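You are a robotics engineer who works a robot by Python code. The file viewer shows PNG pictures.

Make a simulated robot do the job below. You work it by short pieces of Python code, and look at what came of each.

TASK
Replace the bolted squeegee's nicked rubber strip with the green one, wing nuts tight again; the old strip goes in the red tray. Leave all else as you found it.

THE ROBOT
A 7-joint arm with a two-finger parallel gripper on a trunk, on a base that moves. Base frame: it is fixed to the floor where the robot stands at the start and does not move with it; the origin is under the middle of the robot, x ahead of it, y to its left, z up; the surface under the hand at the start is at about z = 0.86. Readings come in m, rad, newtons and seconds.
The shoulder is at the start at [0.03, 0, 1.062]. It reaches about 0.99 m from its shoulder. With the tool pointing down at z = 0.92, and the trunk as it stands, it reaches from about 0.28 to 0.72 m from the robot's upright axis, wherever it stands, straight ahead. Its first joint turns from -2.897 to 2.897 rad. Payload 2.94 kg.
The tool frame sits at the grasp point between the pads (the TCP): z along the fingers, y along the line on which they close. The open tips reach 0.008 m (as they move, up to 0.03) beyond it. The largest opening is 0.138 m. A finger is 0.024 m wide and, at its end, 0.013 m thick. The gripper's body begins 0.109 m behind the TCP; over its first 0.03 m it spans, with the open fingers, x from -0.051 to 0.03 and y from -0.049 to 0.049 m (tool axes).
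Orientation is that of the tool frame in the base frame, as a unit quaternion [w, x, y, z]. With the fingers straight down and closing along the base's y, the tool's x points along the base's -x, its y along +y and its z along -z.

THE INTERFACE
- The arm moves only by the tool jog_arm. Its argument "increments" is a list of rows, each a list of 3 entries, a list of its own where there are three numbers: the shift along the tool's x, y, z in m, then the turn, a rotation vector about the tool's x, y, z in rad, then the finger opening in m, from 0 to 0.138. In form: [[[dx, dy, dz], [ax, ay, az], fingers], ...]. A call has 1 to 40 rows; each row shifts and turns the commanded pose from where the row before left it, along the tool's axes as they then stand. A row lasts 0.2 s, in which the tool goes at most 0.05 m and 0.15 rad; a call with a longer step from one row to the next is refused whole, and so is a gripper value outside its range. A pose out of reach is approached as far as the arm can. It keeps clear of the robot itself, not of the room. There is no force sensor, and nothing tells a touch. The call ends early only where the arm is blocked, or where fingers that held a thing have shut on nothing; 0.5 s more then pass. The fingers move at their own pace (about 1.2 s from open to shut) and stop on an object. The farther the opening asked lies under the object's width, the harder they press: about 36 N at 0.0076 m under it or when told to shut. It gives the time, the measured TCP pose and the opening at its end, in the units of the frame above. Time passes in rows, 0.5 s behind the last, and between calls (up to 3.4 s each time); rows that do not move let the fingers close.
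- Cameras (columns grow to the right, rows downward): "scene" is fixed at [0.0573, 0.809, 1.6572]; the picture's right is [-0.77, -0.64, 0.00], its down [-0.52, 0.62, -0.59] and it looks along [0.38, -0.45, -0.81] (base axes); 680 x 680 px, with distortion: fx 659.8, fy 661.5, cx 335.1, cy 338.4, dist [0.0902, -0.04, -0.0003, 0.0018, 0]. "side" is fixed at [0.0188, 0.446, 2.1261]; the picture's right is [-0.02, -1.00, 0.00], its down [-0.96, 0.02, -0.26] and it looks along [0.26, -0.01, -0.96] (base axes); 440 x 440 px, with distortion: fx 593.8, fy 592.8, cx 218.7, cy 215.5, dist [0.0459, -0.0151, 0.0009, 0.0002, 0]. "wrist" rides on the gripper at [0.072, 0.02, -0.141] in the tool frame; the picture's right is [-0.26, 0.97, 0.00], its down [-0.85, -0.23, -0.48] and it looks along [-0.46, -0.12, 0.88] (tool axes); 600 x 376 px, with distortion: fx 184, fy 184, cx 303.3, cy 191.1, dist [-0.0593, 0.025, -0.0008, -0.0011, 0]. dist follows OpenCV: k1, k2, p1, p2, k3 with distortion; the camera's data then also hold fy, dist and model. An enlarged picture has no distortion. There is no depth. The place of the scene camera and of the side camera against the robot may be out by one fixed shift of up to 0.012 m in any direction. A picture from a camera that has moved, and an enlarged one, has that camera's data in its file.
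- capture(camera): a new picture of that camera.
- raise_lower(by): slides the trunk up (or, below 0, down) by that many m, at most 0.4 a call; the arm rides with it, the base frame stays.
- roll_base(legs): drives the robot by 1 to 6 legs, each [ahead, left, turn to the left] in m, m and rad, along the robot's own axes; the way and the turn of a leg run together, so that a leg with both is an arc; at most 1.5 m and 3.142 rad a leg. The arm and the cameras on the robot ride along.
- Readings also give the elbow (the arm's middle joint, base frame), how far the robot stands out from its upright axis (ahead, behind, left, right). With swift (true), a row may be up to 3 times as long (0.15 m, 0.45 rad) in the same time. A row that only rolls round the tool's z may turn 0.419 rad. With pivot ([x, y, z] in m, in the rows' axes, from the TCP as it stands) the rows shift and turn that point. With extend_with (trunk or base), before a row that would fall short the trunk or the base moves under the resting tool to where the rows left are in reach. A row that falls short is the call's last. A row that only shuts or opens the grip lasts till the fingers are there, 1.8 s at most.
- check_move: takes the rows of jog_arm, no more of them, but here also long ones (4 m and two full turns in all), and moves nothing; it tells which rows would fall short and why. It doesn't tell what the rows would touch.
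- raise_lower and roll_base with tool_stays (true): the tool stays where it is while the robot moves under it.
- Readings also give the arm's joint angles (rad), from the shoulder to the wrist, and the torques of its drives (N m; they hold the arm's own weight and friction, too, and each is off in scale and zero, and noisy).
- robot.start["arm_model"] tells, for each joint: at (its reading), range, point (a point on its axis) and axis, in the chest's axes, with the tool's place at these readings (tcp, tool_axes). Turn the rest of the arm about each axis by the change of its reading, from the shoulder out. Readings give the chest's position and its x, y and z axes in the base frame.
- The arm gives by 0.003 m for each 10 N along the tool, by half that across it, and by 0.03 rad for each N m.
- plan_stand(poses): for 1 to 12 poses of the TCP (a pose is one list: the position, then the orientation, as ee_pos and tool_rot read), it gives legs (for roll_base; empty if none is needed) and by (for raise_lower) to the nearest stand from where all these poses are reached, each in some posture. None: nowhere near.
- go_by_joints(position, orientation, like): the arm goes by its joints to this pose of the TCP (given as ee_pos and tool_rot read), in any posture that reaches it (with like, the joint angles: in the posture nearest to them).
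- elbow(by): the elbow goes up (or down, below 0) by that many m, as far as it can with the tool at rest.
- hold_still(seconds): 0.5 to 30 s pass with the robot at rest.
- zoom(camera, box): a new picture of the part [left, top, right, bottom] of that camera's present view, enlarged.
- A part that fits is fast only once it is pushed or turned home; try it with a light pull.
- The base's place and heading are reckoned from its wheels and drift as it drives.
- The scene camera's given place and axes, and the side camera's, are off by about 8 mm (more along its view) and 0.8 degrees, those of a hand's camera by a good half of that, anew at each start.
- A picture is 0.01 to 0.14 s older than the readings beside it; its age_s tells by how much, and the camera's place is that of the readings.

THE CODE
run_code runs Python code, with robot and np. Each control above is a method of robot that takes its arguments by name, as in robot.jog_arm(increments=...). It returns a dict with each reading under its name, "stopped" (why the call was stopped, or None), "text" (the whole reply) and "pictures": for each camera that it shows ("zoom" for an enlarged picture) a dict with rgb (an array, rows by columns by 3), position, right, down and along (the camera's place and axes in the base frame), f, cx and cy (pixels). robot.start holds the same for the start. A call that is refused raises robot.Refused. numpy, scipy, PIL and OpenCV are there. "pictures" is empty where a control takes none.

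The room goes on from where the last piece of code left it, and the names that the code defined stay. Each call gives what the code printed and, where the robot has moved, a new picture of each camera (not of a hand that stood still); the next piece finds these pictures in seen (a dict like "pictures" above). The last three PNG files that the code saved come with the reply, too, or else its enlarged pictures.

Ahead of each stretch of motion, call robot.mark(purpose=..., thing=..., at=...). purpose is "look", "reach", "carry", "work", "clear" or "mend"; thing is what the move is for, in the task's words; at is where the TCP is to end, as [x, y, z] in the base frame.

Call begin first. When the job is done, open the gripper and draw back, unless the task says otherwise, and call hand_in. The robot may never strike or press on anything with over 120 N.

Request:
begin()

```text
The code runs in /workdir/runs/start0.
time: 0.0
ee_pos: [0.3917, 0.1824, 1.0967]
tool_rot: [0.0, 0.0, 1.0, 0.0]
finger_gap: 0.1379
joint angles: [-0.424, 0.065, 0.044, 1.747, -0.003, 1.33, 0.468]
joint torques: [0.09, -12.24, -0.21, -9.01, -0.03, 0.04, 0.0]
elbow: [0.0822, 0.0246, 1.4191]
trunk travel left (down, up): [-0.282, 0.171]
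robot x, y, heading: [-0.0001, 0.0012, -0.008]
stands out: [0.443, 0.283, 0.292, 0.283]
chest position: [0.0002, 0.0006, 1.0605]
chest axes: [[1.0, 0.0, 0.0], [0.0, 1.0, 0.0], [0.0, 0.0, 1.0]]
at 0 s; pictures: scene, wrist, side
```

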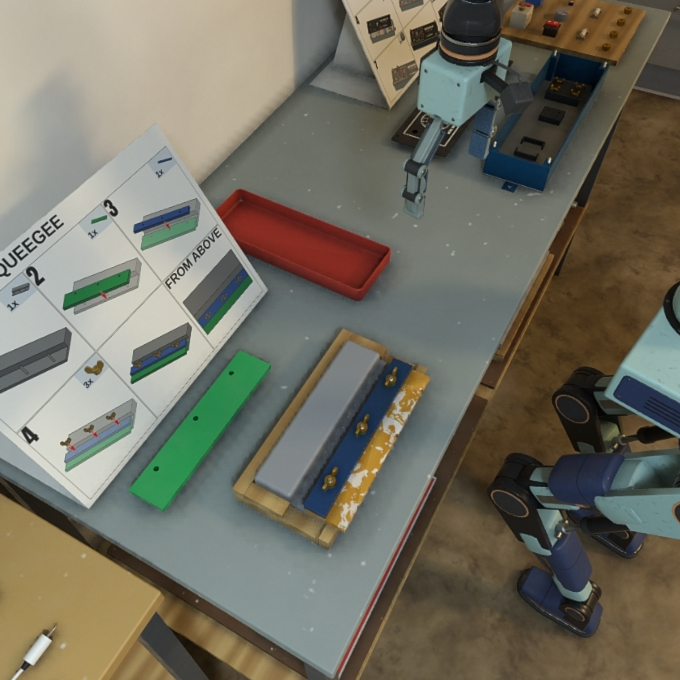

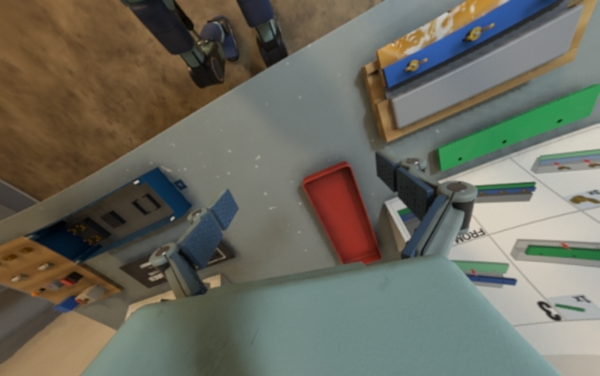

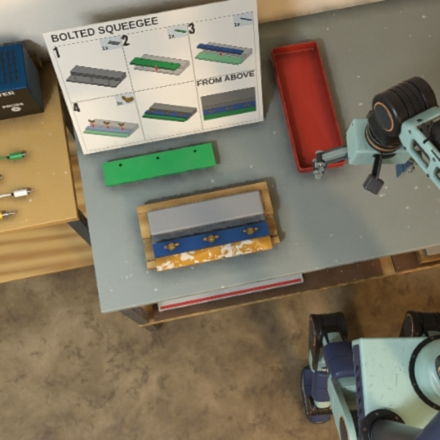

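```python
from PIL import Image
import json
print(robot.start.keys())
print(robot.start['text'])
print(robot.start['arm_model'])
def Z(cam,box,name):
    r=robot.zoom(camera=cam,box=box)
    p=r['pictures']['zoom']
    Image.fromarray(p['rgb']).save(name+'.png')
    print(name,{k:v for k,v in p.items() if k!='rgb'},p['rgb'].shape)
    return p
z1=Z('side',[30,0,280,170],'z1')
z2=Z('side',[125,160,295,290],'z2')
z3=Z('scene',[220,320,450,560],'z3')
```

```text
dict_keys(['stopped', 'text', 'time', 'ee_pos', 'tool_rot', 'finger_gap', 'joint angles', 'joint torques', 'elbow', 'trunk travel left (down, up)', 'robot x, y, heading', 'stands out', 'chest position', 'chest axes', 'pictures', 'arm_model'])
time: 0.0
ee_pos: [0.3917, 0.1824, 1.0967]
tool_rot: [0.0, 0.0, 1.0, 0.0]
finger_gap: 0.1379
joint angles: [-0.424, 0.065, 0.044, 1.747, -0.003, 1.33, 0.468]
joint torques: [0.09, -12.24, -0.21, -9.01, -0.03, 0.04, 0.0]
elbow: [0.0822, 0.0246, 1.4191]
trunk travel left (down, up): [-0.282, 0.171]
robot x, y, heading: [-0.0001, 0.0012, -0.008]
stands out: [0.443, 0.283, 0.292, 0.283]
chest position: [0.0002, 0.0006, 1.0605]
chest axes: [[1.0, 0.0, 0.0], [0.0, 1.0, 0.0], [0.0, 0.0, 1.0]]
{'at': [-0.42464, 0.06493, 0.04311, 1.7476, -0.00279, 1.32907, 0.46845], 'range': [[-2.86234, 2.86234], [-1.46608, 2.05949], [-2.56563, 2.56563], [0.03491, 2.56563], [-2.86234, 2.86234], [-2.00713, 2.00713], [-3.00197, 3.00197]], 'point': [[0.03, 0.0, -0.14], [0.03, 0.0, 0.0], [0.0364, 0.0029, 0.1078], [0.0817, 0.025, 0.357], [0.1861, 0.0777, 0.3634], [0.3923, 0.1821, 0.3064], [0.3923, 0.1821, 0.2364]], 'axis': [[0.0, 0.0, -1.0], [-0.412, 0.9112, 0.0], [0.0591, 0.0267, 0.9979], [-0.4509, 0.8926, 0.0028], [0.8663, 0.4384, -0.2394], [-0.4515, 0.8923, 0.0001], [-0.0001, 0.0001, -1.0]], 'slides': [False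, False, False, False, False, False, False], 'tcp': [0.3923, 0.1821, 0.0344], 'tool_axes': [[-1.0, 0.0, 0.0001], [0.0, 1.0, 0.0001], [-0.0001, 0.0001, -1.0]]}
z1 {'position': array([0.0188, 0.446 , 2.1261]), 'right': array([-0.0228, -0.9997,  0.    ]), 'down': array([-0.9643,  0.022 , -0.2638]), 'along': array([ 0.2637, -0.006 , -0.9646]), 'f': 1048.7, 'cx': 331.7, 'cy': 396.9, 'age_s': 0.087} (440, 440, 3)
z2 {'position': array([0.0188, 0.446 , 2.1261]), 'right': array([-0.0228, -0.9997,  0.    ]), 'down': array([-0.9643,  0.022 , -0.2638]), 'along': array([ 0.2637, -0.006 , -0.9646]), 'f': 1538.7, 'cx': 242.4, 'cy': 195.4, 'age_s': 0.087} (440, 440, 3)
z3 {'position': array([0.0573, 0.809 , 1.6572]), 'right': array([-0.7666, -0.6421,  0.    ]), 'down': array([-0.5171,  0.6174, -0.5929]), 'along': array([ 0.3807, -0.4545, -0.8053]), 'f': 1890.4, 'cx': 340.5, 'cy': 52.3, 'age_s': 0.083} (680, 680, 3)
at 0 s; pictures: z1.png, z2.png, z3.png
```

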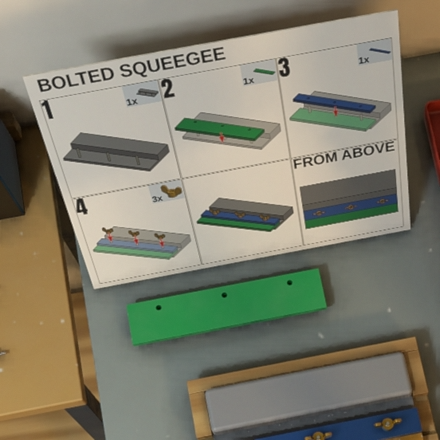

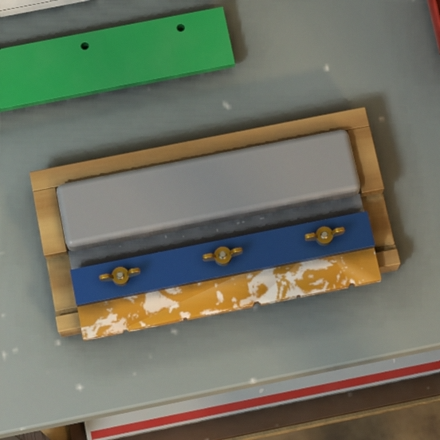

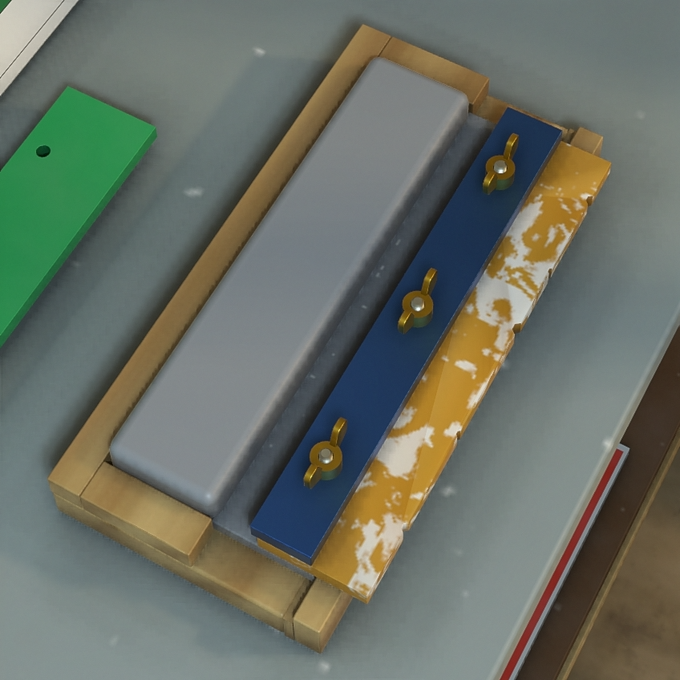

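```python
z4=Z('scene',[0,240,160,400],'z4')
z5=Z('scene',[110,170,270,330],'z5')
z6=Z('scene',[40,315,210,485],'z6')
```

```text
z4 {'position': array([0.0573, 0.809 , 1.6572]), 'right': array([-0.7666, -0.6421,  0.    ]), 'down': array([-0.5171,  0.6174, -0.5929]), 'along': array([ 0.3807, -0.4545, -0.8053]), 'f': 2829.8, 'cx': 1419.3, 'cy': 417.8, 'age_s': 0.083} (680, 680, 3)
z5 {'position': array([0.0573, 0.809 , 1.6572]), 'right': array([-0.7666, -0.6421,  0.    ]), 'down': array([-0.5171,  0.6174, -0.5929]), 'along': array([ 0.3807, -0.4545, -0.8053]), 'f': 2828.3, 'cx': 957.4, 'cy': 715.3, 'age_s': 0.083} (680, 680, 3)
z6 {'position': array([0.0573, 0.809 , 1.6572]), 'right': array([-0.7666, -0.6421,  0.    ]), 'down': array([-0.5171,  0.6174, -0.5929]), 'along': array([ 0.3807, -0.4545, -0.8053]), 'f': 2661.2, 'cx': 1177.9, 'cy': 93.9, 'age_s': 0.083} (680, 680, 3)
at 0 s; pictures: z4.png, z5.png, z6.png
```

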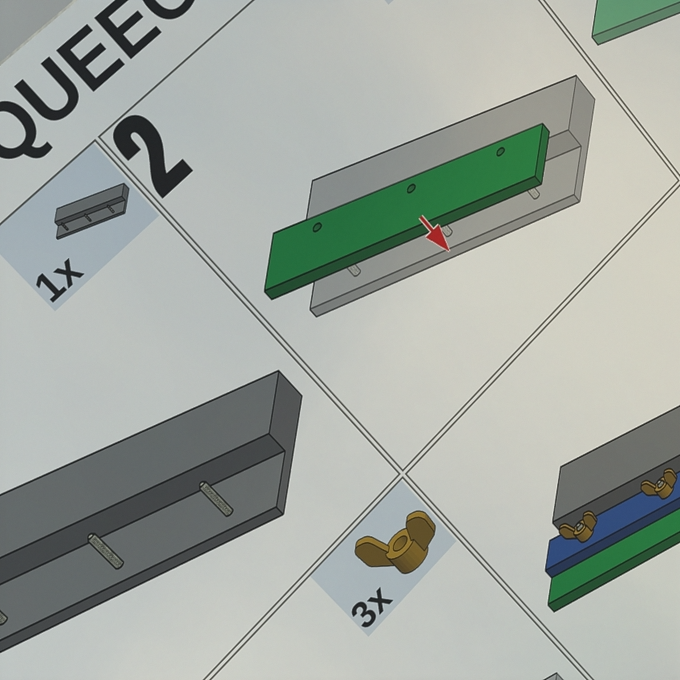

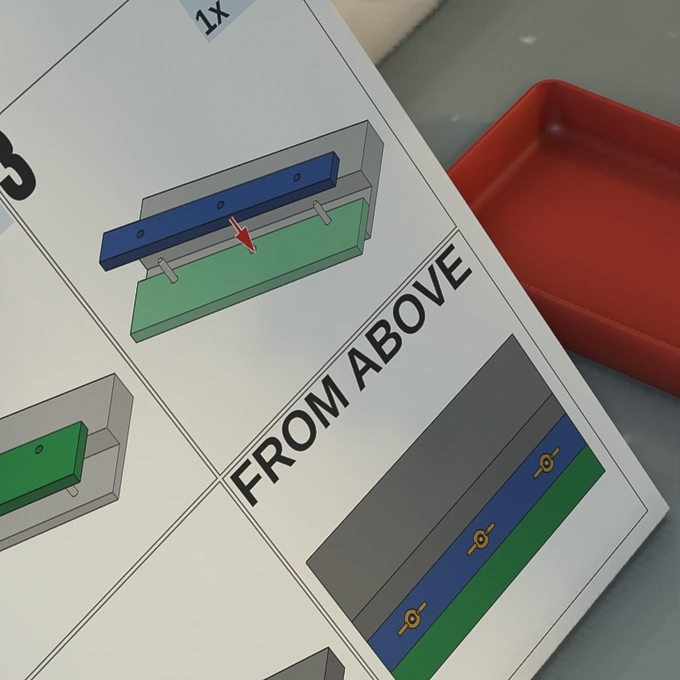

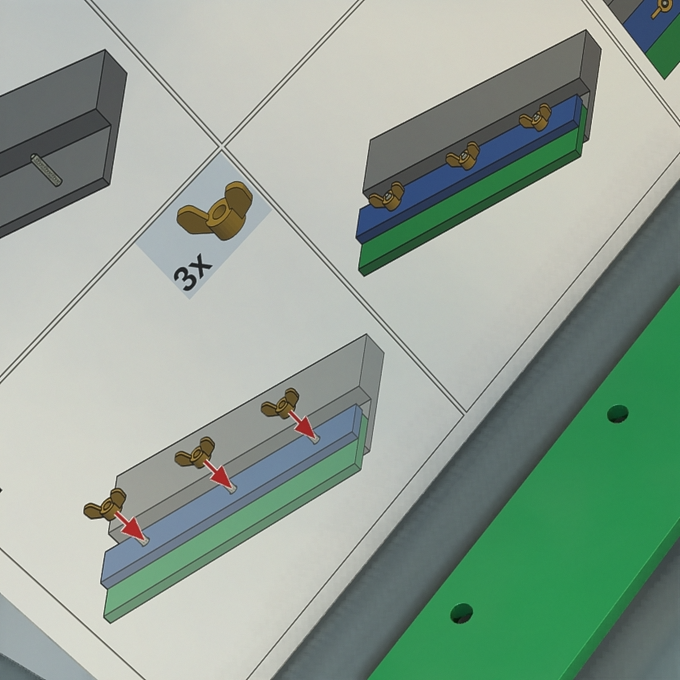

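```python
z7=Z('scene',[270,445,380,555],'z7')
z8=Z('scene',[335,320,445,430],'z8')
z9=Z('scene',[120,340,290,520],'z9')
```

```text
z7 {'position': array([0.0573, 0.809 , 1.6572]), 'right': array([-0.7666, -0.6421,  0.    ]), 'down': array([-0.5171,  0.6174, -0.5929]), 'along': array([ 0.3807, -0.4545, -0.8053]), 'f': 4089.3, 'cx': 402.6, 'cy': -652.4, 'age_s': 0.083} (680, 680, 3)
z8 {'position': array([0.0573, 0.809 , 1.6572]), 'right': array([-0.7666, -0.6421,  0.    ]), 'down': array([-0.5171,  0.6174, -0.5929]), 'along': array([ 0.3807, -0.4545, -0.8053]), 'f': 4089.3, 'cx': 0.9, 'cy': 113.9, 'age_s': 0.083} (680, 680, 3)
z9 {'position': array([0.0573, 0.809 , 1.6572]), 'right': array([-0.7666, -0.6421,  0.    ]), 'down': array([-0.5171,  0.6174, -0.5929]), 'along': array([ 0.3807, -0.4545, -0.8053]), 'f': 2515.0, 'cx': 832.5, 'cy': -6.2, 'age_s': 0.083} (680, 680, 3)
at 0 s; pictures: z7.png, z8.png, z9.png
```

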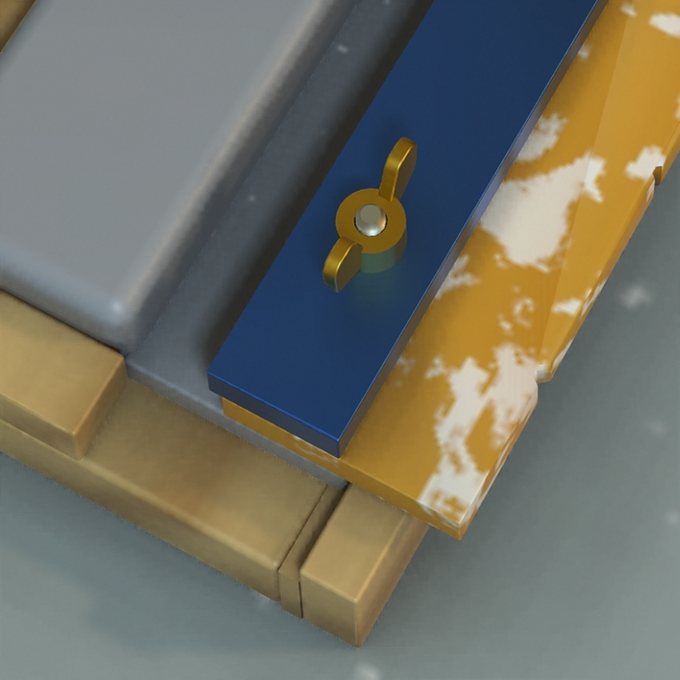

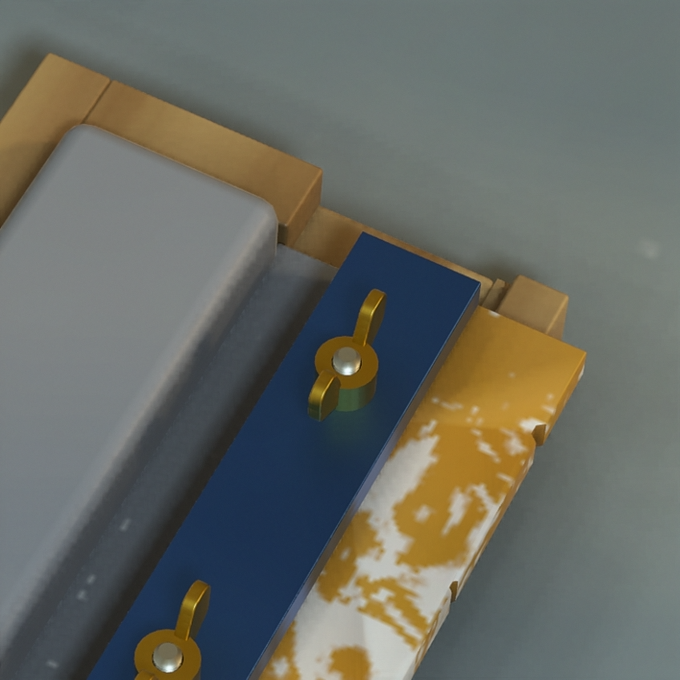

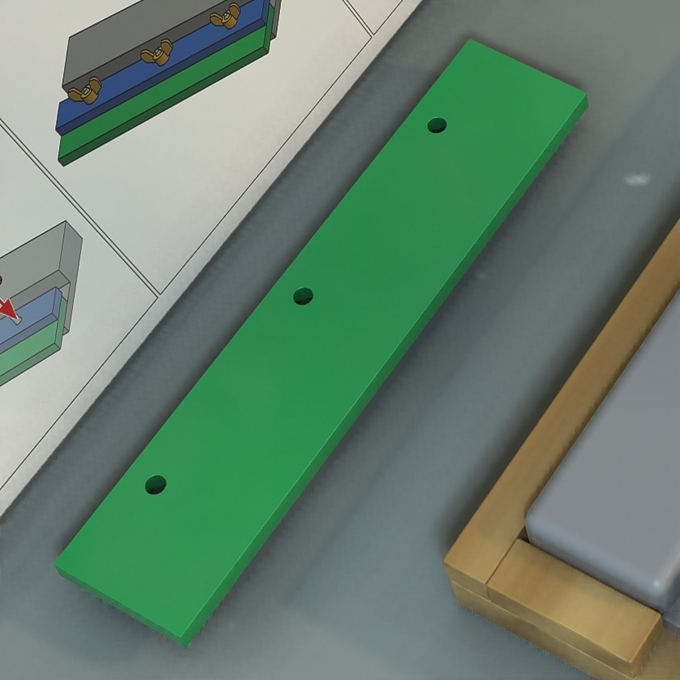

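```python
from scipy.spatial.transform import Rotation as Rot
import cv2
np.set_printoptions(precision=4,suppress=True,linewidth=160)
def ray(p,u,v):
    if p.get('dist') is not None and np.any(np.array(p.get('dist'))!=0):
        K=np.array([[p['f'],0,p['cx']],[0,p.get('fy',p['f']),p['cy']],[0,0,1.]])
        x,y=cv2.undistortPointsIter(np.array([[[u,v]]],float),K,np.array(p['dist'],float),None,None,(3,100,1e-9))[0,0]
    else:
        x,y=(u-p['cx'])/p['f'],(v-p['cy'])/p['f']
    d=np.array(p['along'])+x*np.array(p['right'])+y*np.array(p['down'])
    return np.array(p['position']),d/np.linalg.norm(d)
def onz(p,u,v,z):
    o,d=ray(p,u,v); return o+d*(z-o[2])/d[2]
def tri(obs):
    A=np.zeros((3,3));b=np.zeros(3);R=[]
    for p,u,v in obs:
        o,d=ray(p,u,v);M=np.eye(3)-np.outer(d,d);A+=M;b+=M@o;R.append((o,d))
    X=np.linalg.solve(A,b)
    return X,[float(np.linalg.norm(np.cross(X-o,d))) for o,d in R]
def proj(p,X):
    q=np.array(X)-np.array(p['position'])
    z=q@np.array(p['along']);x=q@np.array(p['right'])/z;y=q@np.array(p['down'])/z
    if p.get('dist') is not None:
        k1,k2,p1,p2,k3=p['dist'];r2=x*x+y*y;f=1+k1*r2+k2*r2*r2+k3*r2**3
        x,y=x*f+2*p1*x*y+p2*(r2+2*x*x),y*f+p1*(r2+2*y*y)+2*p2*x*y
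    return np.array([p['cx']+p['f']*x,p['cy']+p.get('fy',p['f'])*y])
print({k:v for k,v in robot.start['pictures']['wrist'].items() if k!='rgb'})
for a,b in zip([(325,455),(417,303),(500,166)],[(121,275),(223,255.5),(324,236)]):
    print('stud',tri([(z3,*a),(z2,*b)]))
for a,b in zip([(155,484),(303,296),(437,125)],[(158,307.5),(224,295),(290,283)]):
    print('hole',tri([(z9,*a),(z1,*b)]))
s1=Z('side',[135,205,210,280],'s1')
s2=Z('side',[215,185,290,260],'s2')
s3=Z('side',[95,105,225,235],'s3')
```

```text
{'position': array([0.3189, 0.1991, 1.2383]), 'right': array([ 0.2634,  0.9647, -0.0006]), 'down': array([ 0.8479, -0.2312,  0.477 ]), 'along': array([ 0.46  , -0.1262, -0.879 ]), 'f': 184.0, 'cx': 303.3, 'cy': 191.1, 'fy': 184.0, 'dist': array([-0.0593,  0.025 , -0.0008, -0.0011,  0.    ]), 'model': 'radial', 'age_s': 0.04}
stud (array([0.2935, 0.5406, 0.8697]), [0.0021687199998652075, 0.002168719999865146])
stud (array([0.3083, 0.4553, 0.8727]), [0.0014669128988278283, 0.0014669128988278259])
stud (array([0.3231, 0.3706, 0.8753]), [0.0008651518927220672, 0.0008651518927220497])
hole (array([0.5009, 0.6634, 0.8216]), [0.002128274395573596, 0.0021282743955736492])
hole (array([0.5159, 0.5763, 0.8234]), [0.001969404788853733, 0.0019694047888538374])
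hole (array([0.5313, 0.4891, 0.824 ]), [0.0013378004494229326, 0.001337800449422823])
s1 {'position': array([0.0188, 0.446 , 2.1261]), 'right': array([-0.0228, -0.9997,  0.    ]), 'down': array([-0.9643,  0.022 , -0.2638]), 'along': array([ 0.2637, -0.006 , -0.9646]), 'f': 3479.6, 'cx': 490.5, 'cy': 61.4, 'age_s': 0.087} (440, 440, 3)
s2 {'position': array([0.0188, 0.446 , 2.1261]), 'right': array([-0.0228, -0.9997,  0.    ]), 'down': array([-0.9643,  0.022 , -0.2638]), 'along': array([ 0.2637, -0.006 , -0.9646]), 'f': 3479.6, 'cx': 21.8, 'cy': 178.8, 'age_s': 0.087} (440, 440, 3)
s3 {'position': array([0.0188, 0.446 , 2.1261]), 'right': array([-0.0228, -0.9997,  0.    ]), 'down': array([-0.9643,  0.022 , -0.2638]), 'along': array([ 0.2637, -0.006 , -0.9646]), 'f': 2007.7, 'cx': 418.0, 'cy': 373.8, 'age_s': 0.087} (440, 440, 3)
at 0 s; pictures: s1.png, s2.png, s3.png
```

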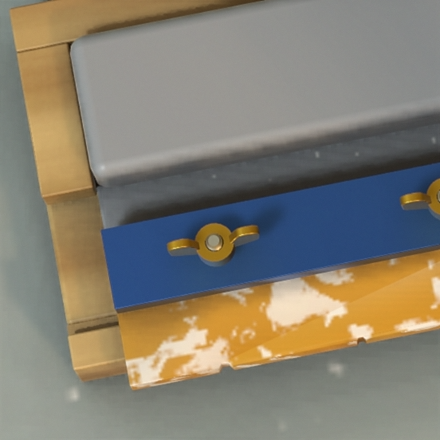

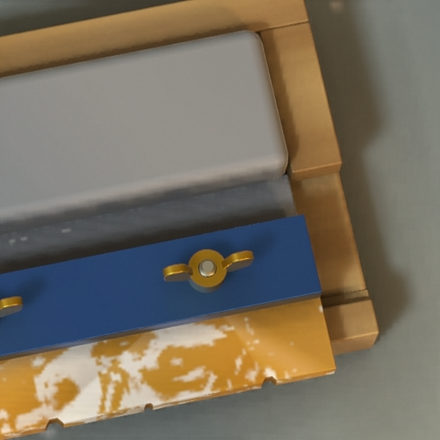

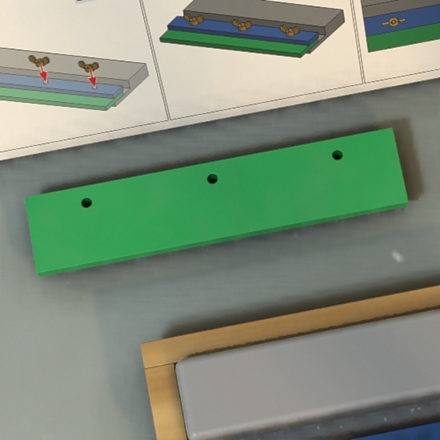

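```python
def Z(cam,box,name,show=True):
    r=robot.zoom(camera=cam,box=box)
    p=r['pictures']['zoom']
    p['cam']=cam
    for k in ('ee_pos','tool_rot','finger_gap'):
        if k in r: p[k]=r[k]
    if show: Image.fromarray(p['rgb']).save(name+'.png')
    PICS[name]=p
    return p
PICS={}
for n,c in [('z1','side'),('z2','side'),('z3','scene'),('z7','scene'),('z8','scene'),('z9','scene'),('s1','side'),('s2','side'),('s3','side')]:
    PICS[n]=globals()[n];PICS[n]['cam']=c
r=robot.zoom(camera='wrist',box=[350,0,510,100]);print(r.keys(),r['text'])
w1=Z('wrist',[350,0,510,100],'w1')
w2=Z('wrist',[425,75,600,185],'w2')
w3=Z('wrist',[350,50,470,150],'w3')
```

```text
dict_keys(['stopped', 'text', '3.58 times; it has an f, cx and cy of its own', 'pictures']) 3.58 times; it has an f, cx and cy of its own
at 0 s; pictures: w1.png, w2.png, w3.png
```

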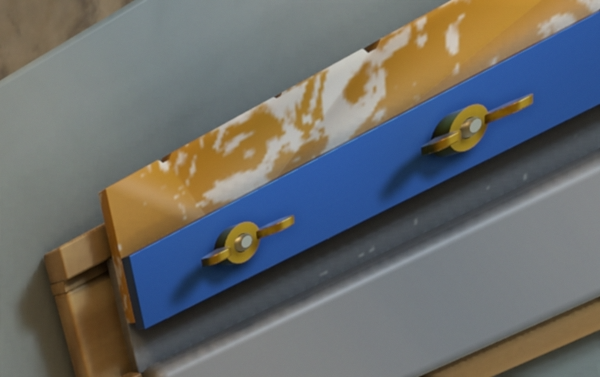

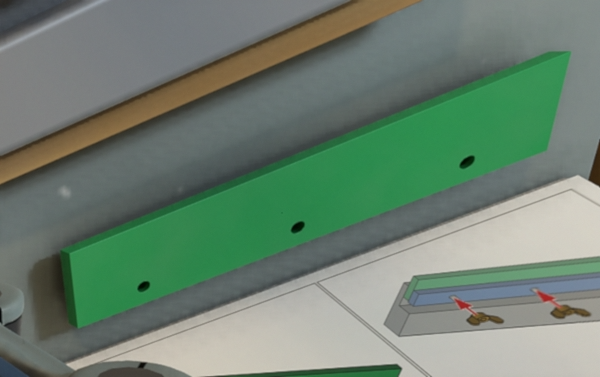

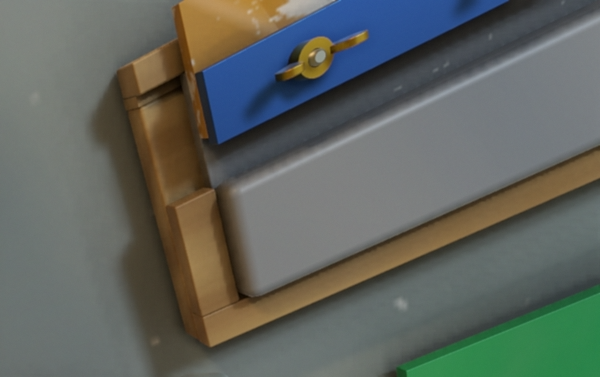

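```python
w4=Z('wrist',[355,135,475,215],'w4')
w5=Z('wrist',[140,180,275,270],'w5')
g1=Z('scene',[385,95,515,225],'g1')
```

```text
at 0 s; pictures: w4.png, w5.png, g1.png
```

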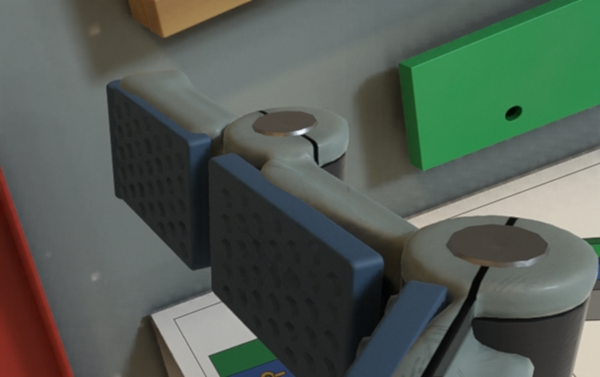

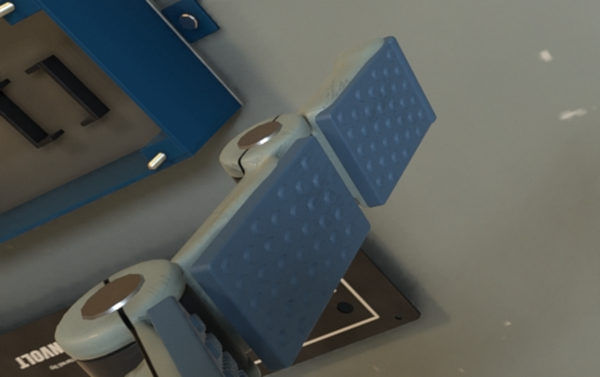

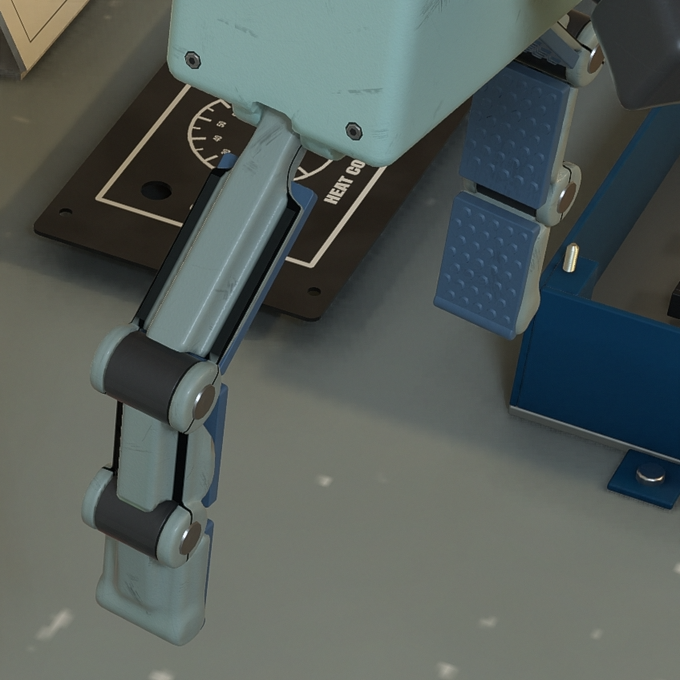

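```python
for n in ['w1','w2','w5']:
    print({k:v for k,v in PICS[n].items() if k!='rgb'})
r=robot.capture(camera='wrist');print(r['text'],{k:v for k,v in r['pictures']['wrist'].items() if k!='rgb'})
print(robot.start['ee_pos'],robot.start['tool_rot'])
def crop(p,u,v,h=20,s=8):
    im=Image.fromarray(p['rgb']).transform((2*h*s,2*h*s),Image.EXTENT,(u+.5-h,v+.5-h,u+.5+h,v+.5+h),Image.BICUBIC)
    a=np.array(im);c=h*s
    cv2.drawMarker(a,(c,c),(255,0,255),cv2.MARKER_CROSS,14,1)
    return a
def sheet(obs,name,cols=6,h=12,s=7):
    tiles=[]
    for lab,pn,u,v in obs:
        a=crop(PICS[pn],u,v,h,s);cv2.putText(a,f'{lab} {pn}',(2,12),0,0.4,(255,255,255),1);tiles.append(a)
    while len(tiles)%cols: tiles.append(np.zeros_like(tiles[0]))
    Image.fromarray(np.vstack([np.hstack(tiles[i:i+cols]) for i in range(0,len(tiles),cols)])).save(name+'.png')
OBS=[('sA','z7',370,216),('sC','z8',347,358),('sB','z8',167,654),
('sA','s1',213,241),('sC','s2',207,267.5),('sB','z2',223,255.5),
('sC','w1',245,242),('sB','w1',475,125),
('hA','z9',155,484),('hB','z9',303,296),('hC','z9',437,125),
('hA','s3',86,202.5),('hB','s3',212,178.5),('hC','s3',337,155),
('hA','w2',467,162),('hB','w2',297.5,227),('hC','w2',143.5,286),
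('g1','z9',55,565),('g2','z9',186,635),('g3','z9',587,93),('g4','z9',471,39),
('g1','s3',26,198),('g2','s3',36,271),('g3','s3',408,201),('g4','s3',393,128),
('g1','w2',547,151),('g2','w2',570,52),('g3','w2',69,253),('g4','w2',78,327),
('b1','z7',208,374),('b2','z7',338,441),('b3','z8',480,282),('b4','z8',364,232),
('b1','s1',102,230),('b2','s1',114,307),('b3','s2',320,291),('b4','s2',304,215),
('b3','w1',130,256),('b4','w1',144,328),
('c1','z8',50,53),('c1','w3',211,346),
('o3','z8',586,353),('o3','s2',335,370),('o3','w1',106,187),
('o2','z7',461,528),('o2','s1',130,387),
('fa','g1',433,303),('fb','g1',513,337),('fb','w5',391,37),('fa','w5',437,117),('fc','w4',108,84),('fd','w4',116,196)]
sheet(OBS,'sheet',cols=9)
```

```text
{'position': array([0.3189, 0.1991, 1.2383]), 'right': array([ 0.2634,  0.9647, -0.0006]), 'down': array([ 0.8479, -0.2312,  0.477 ]), 'along': array([ 0.46  , -0.1262, -0.879 ]), 'f': 659.4, 'cx': -168.5, 'cy': 708.1, 'age_s': 0.04, 'cam': 'wrist'}
{'position': array([0.3189, 0.1991, 1.2383]), 'right': array([ 0.2634,  0.9647, -0.0006]), 'down': array([ 0.8479, -0.2312,  0.477 ]), 'along': array([ 0.46  , -0.1262, -0.879 ]), 'f': 606.5, 'cx': -391.1, 'cy': 395.2, 'age_s': 0.04, 'cam': 'wrist'}
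{'position': array([0.3189, 0.1991, 1.2383]), 'right': array([ 0.2634,  0.9647, -0.0006]), 'down': array([ 0.8479, -0.2312,  0.477 ]), 'along': array([ 0.46  , -0.1262, -0.879 ]), 'f': 744.7, 'cx': 698.7, 'cy': 45.5, 'age_s': 0.04, 'cam': 'wrist'}
taken {'position': array([0.3189, 0.1991, 1.2383]), 'right': array([ 0.2634,  0.9647, -0.0006]), 'down': array([ 0.8479, -0.2312,  0.477 ]), 'along': array([ 0.46  , -0.1262, -0.879 ]), 'f': 184.0, 'cx': 303.3, 'cy': 191.1, 'fy': 184.0, 'dist': array([-0.0593,  0.025 , -0.0008, -0.0011,  0.    ]), 'model': 'radial', 'age_s': 0.04}
[0.3917, 0.1824, 1.0967] [0.0, 0.0, 1.0, 0.0]
at 0 s; pictures: sheet.png
```

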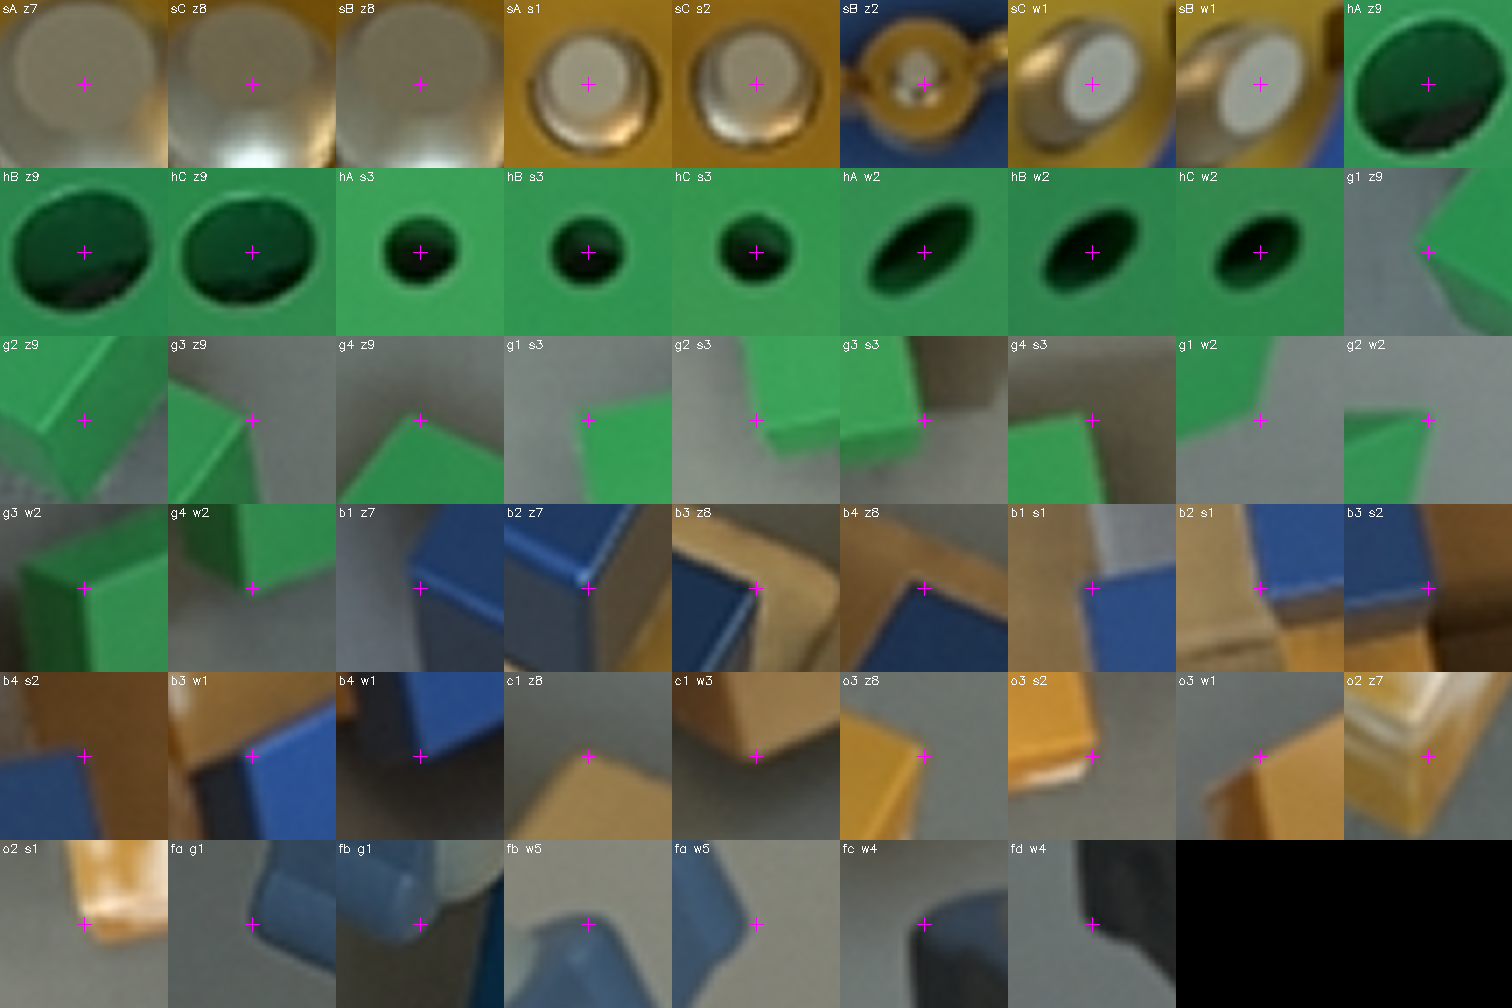

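```python
from scipy.optimize import least_squares
OBS=[('sA','z7',370,213),('sC','z8',346.7,353.5),('sB','z8',166.7,650),
('sA','s1',213,240),('sC','s2',207,266),('sB','z2',222.7,254.8),
('sC','w1',246,241),('sB','w1',475,125),
('hA','z9',155,484.3),('hB','z9',302.6,295.7),('hC','z9',436.5,124.7),
('hA','s3',86,202.1),('hB','s3',211.9,178.3),('hC','s3',336.8,154.5),
('hA','w2',466.5,161.6),('hB','w2',297.1,226.7),('hC','w2',143,286),
('g1','z9',53.5,564),('g2','z9',180,636.5),('g3','z9',586,92.3),('g4','z9',469.7,38),
('g1','s3',24.5,197),('g2','s3',36.5,272.3),('g3','s3',407.3,201.5),('g4','s3',392,127),
('g1','w2',546.3,150),('g2','w2',570.3,50.5),('g3','w2',69,252.5),('g4','w2',77.3,327.5),
('b1','z7',206.7,371.5),('b2','z7',337.7,440),('b3','z8',480,281.7),('b4','z8',362.5,230.8),
('b1','s1',100.7,229),('b2','s1',114,308),('b3','s2',320.7,291),('b4','s2',303.5,214),
('b3','w1',129.3,256),('b4','w1',144,328.7),
('c1','z8',49,52),('c1','w3',210.5,347),
('o3','z8',586,351.5),('o3','s2',336,368),('o3','w1',105,187),
('o2','z7',459.5,524),('o2','s1',129.7,386)]
# finger tip corners: (pic, u,v, sx, sy) in tool frame
FOBS=[('g1',432.5,303,-1,-1),('g1',512,339,1,-1),('w5',392,36,1,-1),('w5',437,117,-1,-1),('w4',106,84,1,1),('w4',114.5,197,-1,1)]
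def q2R(q): return Rot.from_quat([q[1],q[2],q[3],q[0]]).as_matrix()
def R2q(R):
    q=Rot.from_matrix(R).as_quat();return [q[3],q[0],q[1],q[2]]
for n in PICS:
    PICS[n]['ee']=np.array(robot.start['ee_pos']);PICS[n]['R']=q2R(robot.start['tool_rot'])
CAL={c:np.zeros(6) for c in ('scene','side','wrist')}
def corr(p,d=None):
    if d is None: d=CAL[p['cam']]
    R=np.array([p['right'],p['down'],p['along']]).T
    U,_,Vt=np.linalg.svd(R);R=U@Vt
    R2=R@Rot.from_rotvec(d[3:]).as_matrix()
    q=dict(p);q['position']=np.array(p['position'])+R@d[:3];q['right'],q['down'],q['along']=R2.T
    return q
labs=sorted({o[0] for o in OBS})
X0={l:tri([(PICS[pn],u,v) for ll,pn,u,v in OBS if ll==l])[0] for l in labs}
def unpack(x):
    cal={'scene':x[:6],'side':x[6:12],'wrist':x[12:18]}
    return cal,{l:x[18+3*i:21+3*i] for i,l in enumerate(labs)}
def res(x):
    cal,X=unpack(x);r=[]
    C={pn:corr(PICS[pn],cal[PICS[pn]['cam']]) for pn in {o[1] for o in OBS}|{o[0] for o in FOBS}}
    for l,pn,u,v in OBS: r+=list((proj(C[pn],X[l])-[u,v])/0.7)
    for pn,u,v,sx,sy in FOBS:
        p=PICS[pn];P=p['ee']+p['R']@np.array([sx*.012,sy*.069,.008]);r+=list((proj(C[pn],P)-[u,v])/5)
    for c in ('scene','side'): r+=list(cal[c]/[.006,.006,.009,.009,.009,.009])
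    r+=list(cal['wrist']/[.003,.003,.004,.005,.005,.005])
    for grp in (['hA','hB','hC','g1','g2','g3','g4'],['sA','sB','sC'],['b1','b2','b3','b4']):
        zs=np.array([X[g][2] for g in grp]);r+=list((zs-zs.mean())/0.0002)
    return np.array(r)
x0=np.concatenate([np.zeros(18)]+[X0[l] for l in labs])
sol=least_squares(res,x0,x_scale=0.01,loss='soft_l1')
cal,X=unpack(sol.x);print(cal)
cov=np.linalg.inv(sol.jac.T@sol.jac);sd=np.sqrt(np.diag(cov))
for i,l in enumerate(labs): print(l,X[l],sd[18+3*i:21+3*i])
print(res(sol.x).round(1))
CAL=cal
```

```text
{'scene': array([ 0.0022, -0.01  , -0.0025,  0.0129, -0.0066,  0.0151]), 'side': array([-0.0001, -0.0085, -0.0023,  0.0016, -0.0034, -0.0028]), 'wrist': array([ 0.0037,  0.0018, -0.0038, -0.0006,  0.0063,  0.0001])}
b1 [0.3035 0.5844 0.9057] [0.0018 0.0027 0.0024]
b2 [0.2745 0.579  0.9058] [0.0018 0.0027 0.0024]
b3 [0.3192 0.3352 0.9058] [0.0011 0.0011 0.0024]
b4 [0.3482 0.3403 0.9057] [0.0011 0.0011 0.0024]
c1 [0.4423 0.3378 0.8938] [0.0014 0.0011 0.0026]
g1 [0.497  0.7008 0.8807] [0.0025 0.0036 0.0028]
g2 [0.4444 0.6912 0.8806] [0.0023 0.0035 0.0027]
g3 [0.4888 0.4471 0.8807] [0.0018 0.0018 0.0027]
g4 [0.5415 0.4565 0.8807] [0.0021 0.002  0.0027]
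hA [0.4925 0.6598 0.8807] [0.0024 0.0033 0.0027]
hB [0.5076 0.5766 0.8807] [0.0022 0.0027 0.0027]
hC [0.5228 0.4935 0.8807] [0.0021 0.0022 0.0027]
o2 [0.248  0.5743 0.8963] [0.0018 0.0027 0.0026]
o3 [0.2925 0.3303 0.897 ] [0.0011 0.0011 0.0025]
sA [0.2961 0.5428 0.9181] [0.0016 0.0024 0.0023]
sB [0.3114 0.4597 0.918 ] [0.0014 0.0019 0.0023]
sC [0.3265 0.3766 0.9181] [0.0011 0.0013 0.0023]
[ 0.1  0.1  0.1  0.4  0.3  0.1  0.  -0.3  0.5 -0.7 -0.4 -1.4  0.2 -0.1  0.1  0.2 -0.   0.1 -0.   0.1 -0.2  0.1 -0.1  0.1  0.1  0.   0.4  0.2 -0.1  0.1 -0.1
  0.1  0.1  0.  -0.1 -0.5  0.2 -0.1  0.2  0.6 -0.2 -0.  -0.4  0.1 -0.2 -0.1  0.5 -0.1  0.1  0.5 -0.1 -0.7  0.2  0.1  0.2  0.7 -0.   0.2 -0.  -0.5 -0.3  0.1
 -0.4  0.2 -0.1 -0.3 -0.6  0.7  0.6  0.2  0.2  0.1 -0.1 -0.1 -0.5 -0.3 -0.  -0.5 -0.3 -0.2 -0.3 -1.2  0.5 -0.1 -0.6  0.3  0.2  1.1  0.1  0.1 -0.  -0.2  0.1
 -0.1 -0.1 -0.   0.1  0.3 -0.2  0.6  0.  -0.1  0.2 -0.1  0.4 -1.7 -0.3  1.4 -0.7  1.7 -0.  -1.4 -0.3  0.2 -0.4 -0.3  1.2  0.6 -0.9 -0.1  1.3  0.   0.1  0.1
  0.  -0.1 -0.2  0.1  0.   0.  -0.   0.  -0.2  0.1  0.3 -0.2]
at 0 s; pictures: none, as the robot has not moved
```

```python
C=lambda n: corr(PICS[n])
def hbelow(pn,P,u,v):
    o,d=ray(C(pn),u,v)
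    # closest point on the vertical through P
    t=((P[:2]-o[:2])@d[:2])/(d[:2]@d[:2]);Q=o+t*d
    return Q[2],np.linalg.norm(Q[:2]-P[:2])
print('green bottom',hbelow('z9',X['g2'],186,646.5),hbelow('w2',X['g3'],60,249.5))
print('bar bottom',hbelow('z7',X['b2'],338,459))
print('old bottom',hbelow('z7',X['o2'],459.5,540))
for nm in ('scene','side','wrist'):
    p=dict(robot.start['pictures'][nm]);p['cam']=nm;PICS[nm+'0']=p
zt=0.872
print('table edge',[onz(C('scene0'),u,v,zt) for u,v in [(335,672),(478,385),(670,12)]],[onz(C('side0'),u,v,zt) for u,v in [(101,312),(439,249)]])
print('card foot',[onz(C('scene0'),u,v,zt) for u,v in [(88,507),(268,292)]])
print('card top',tri([(C('scene0'),156,124),(C('side0'),256,-2)]))
print('tray',[tri([(C('scene0'),*a),(C('side0'),*b)]) for a,b in [((361,296),(298,172)),((238,189),(316,40))]])
print('tray',[onz(C('scene0'),u,v,0.895) for u,v in [(361,296),(393,249),(238,188)]],onz(C('side0'),271,47,.895))
t1=Z('scene',[205,150,405,350],'t1')
t2=Z('side',[250,30,400,180],'t2')
t3=Z('side',[260,260,440,440],'t3')
def Rdown(yaw):
    return Rot.from_euler('z',yaw).as_matrix()@np.diag([-1.,1,-1])
for P in ([.296,.543,.94],[.493,.574,.90],[.493,.574,1.0]):
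    print(robot.plan_stand(poses=[list(P)+R2q(Rdown(np.radians(100)))])['text'])
```

```text
green bottom (np.float64(0.8721813729854688), np.float64(7.202366234595121e-05)) (np.float64(0.872404187575569), np.float64(0.00010026213108778316))
bar bottom (np.float64(0.8963430734989754), np.float64(0.0001616686393324654))
old bottom (np.float64(0.8880040239430106), np.float64(4.1507878350850224e-05))
table edge [array([0.1649, 0.6936, 0.872 ]), array([0.2397, 0.2835, 0.872 ]), array([ 0.4479, -0.8309,  0.872 ])] [array([0.1674, 0.6935, 0.872 ]), array([ 0.2888, -0.0294,  0.872 ])]
card foot [array([0.5235, 0.7459, 0.872 ]), array([0.5921, 0.3426, 0.872 ])]
card top (array([0.7441, 0.3628, 1.1222]), [0.0014339757902428018, 0.0014339757902427906])
tray [(array([0.466 , 0.2645, 0.8836]), [0.000472197600968175, 0.00047219760096813457]), (array([0.7947, 0.204 , 0.8819]), [0.0014805992196845297, 0.0014805992196845069])]
tray [array([0.4595, 0.2723, 0.895 ]), array([0.4809, 0.1612, 0.895 ]), array([0.7825, 0.2119, 0.895 ])] [0.7723 0.3128 0.895 ]
legs: [[-0.075, 0.15, 0.0]]
by: 0.0
legs: [[-0.075, 0.375, 0.0]]
by: 0.1
legs: [[-0.075, 0.375, 0.0]]
by: 0.1
at 0 s; pictures: scene, wrist, side, t1.png, t2.png, t3.png
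```

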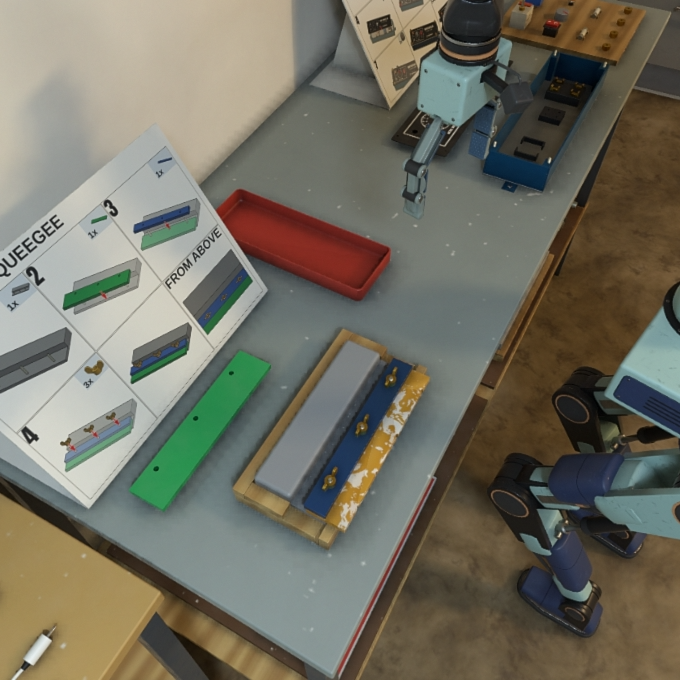

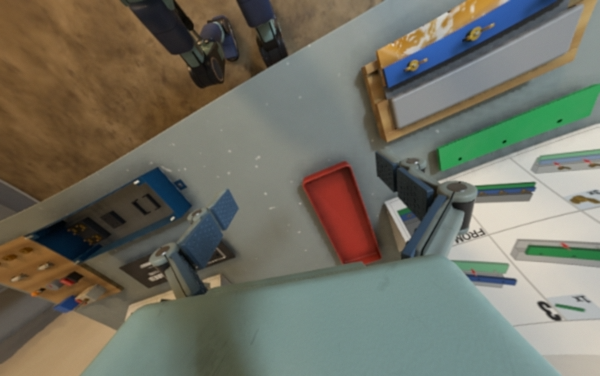

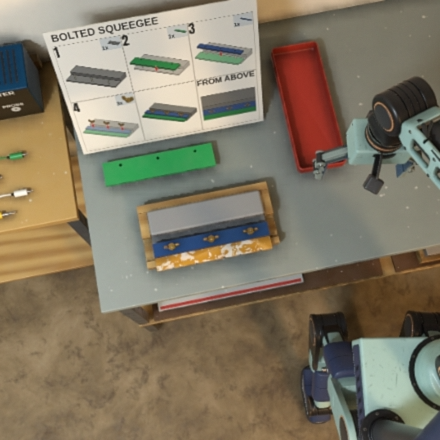

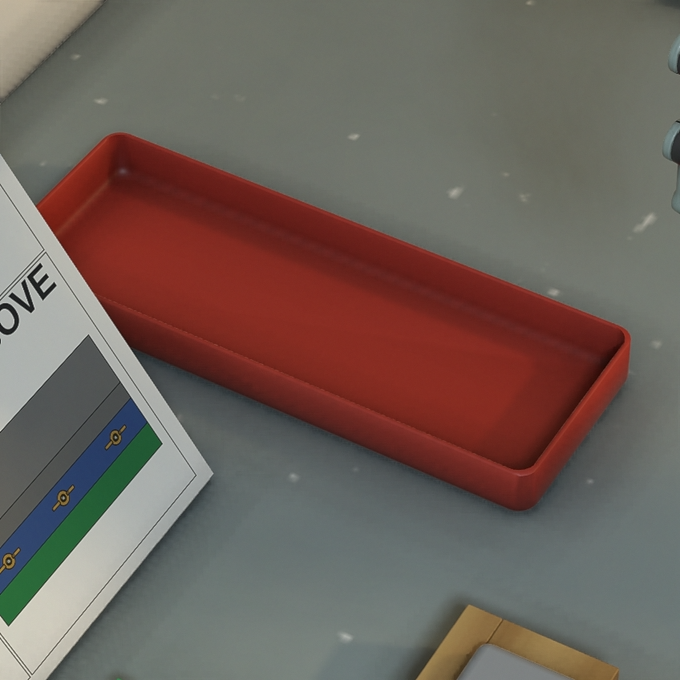

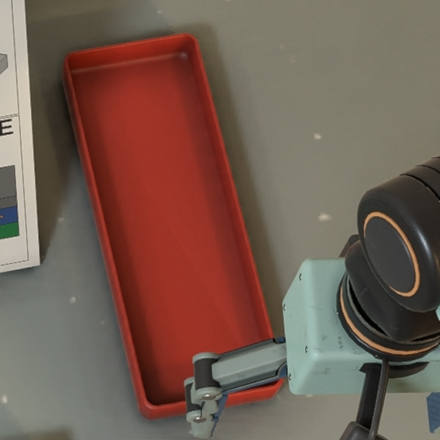

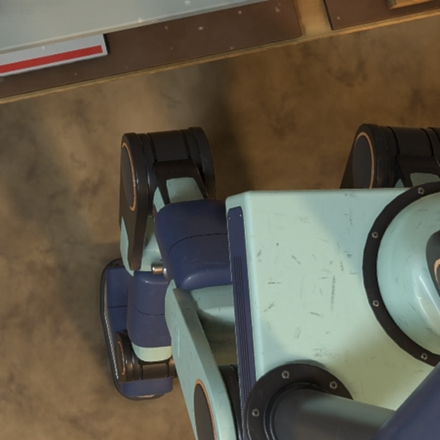

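```python
th=np.arctan2(*(X['sC']-X['sA'])[[0,1]]*[1,-1]);print(np.degrees(th))
U=np.array([np.cos(th),np.sin(th),0]);V=np.array([-np.sin(th),np.cos(th),0]);EZ=np.array([0,0,1.])
def uv(P): return np.array([P@U,P@V,P[2]])
print('handle corner',uv(tri([(C('z7'),119,305),(C('s1'),102,171)])[0]),uv(tri([(C('z8'),262,208),(C('s2'),280,160),(C('w3'),238,190)])[0]))
for l in labs: print(l,uv(X[l]))
Image.fromarray(crop(PICS['z7'],370,215,90,5)).save('a.png')
Image.fromarray(crop(PICS['w1'],247,241,60,7)).save('b.png')
Image.fromarray(crop(PICS['s1'],213,241,60,7)).save('c.png')
```

```text
10.360777397279206
handle corner [0.4259 0.5162 0.9039] [0.4262 0.2766 0.905 ]
b1 [0.4036 0.5203 0.9057]
b2 [0.3742 0.5202 0.9058]
b3 [0.3743 0.2723 0.9058]
b4 [0.4037 0.2721 0.9057]
c1 [0.4958 0.2528 0.8938]
g1 [0.6149 0.6    0.8807]
g2 [0.5615 0.6    0.8806]
g3 [0.5612 0.3519 0.8807]
g4 [0.6148 0.3517 0.8807]
hA [0.6031 0.5605 0.8807]
hB [0.6031 0.4759 0.8807]
hC [0.603  0.3914 0.8807]
o2 [0.3472 0.5203 0.8963]
o3 [0.3471 0.2723 0.897 ]
sA [0.3889 0.4806 0.9181]
sB [0.389  0.3962 0.918 ]
sC [0.3889 0.3118 0.9181]
at 0 s; pictures: a.png, b.png, c.png
```

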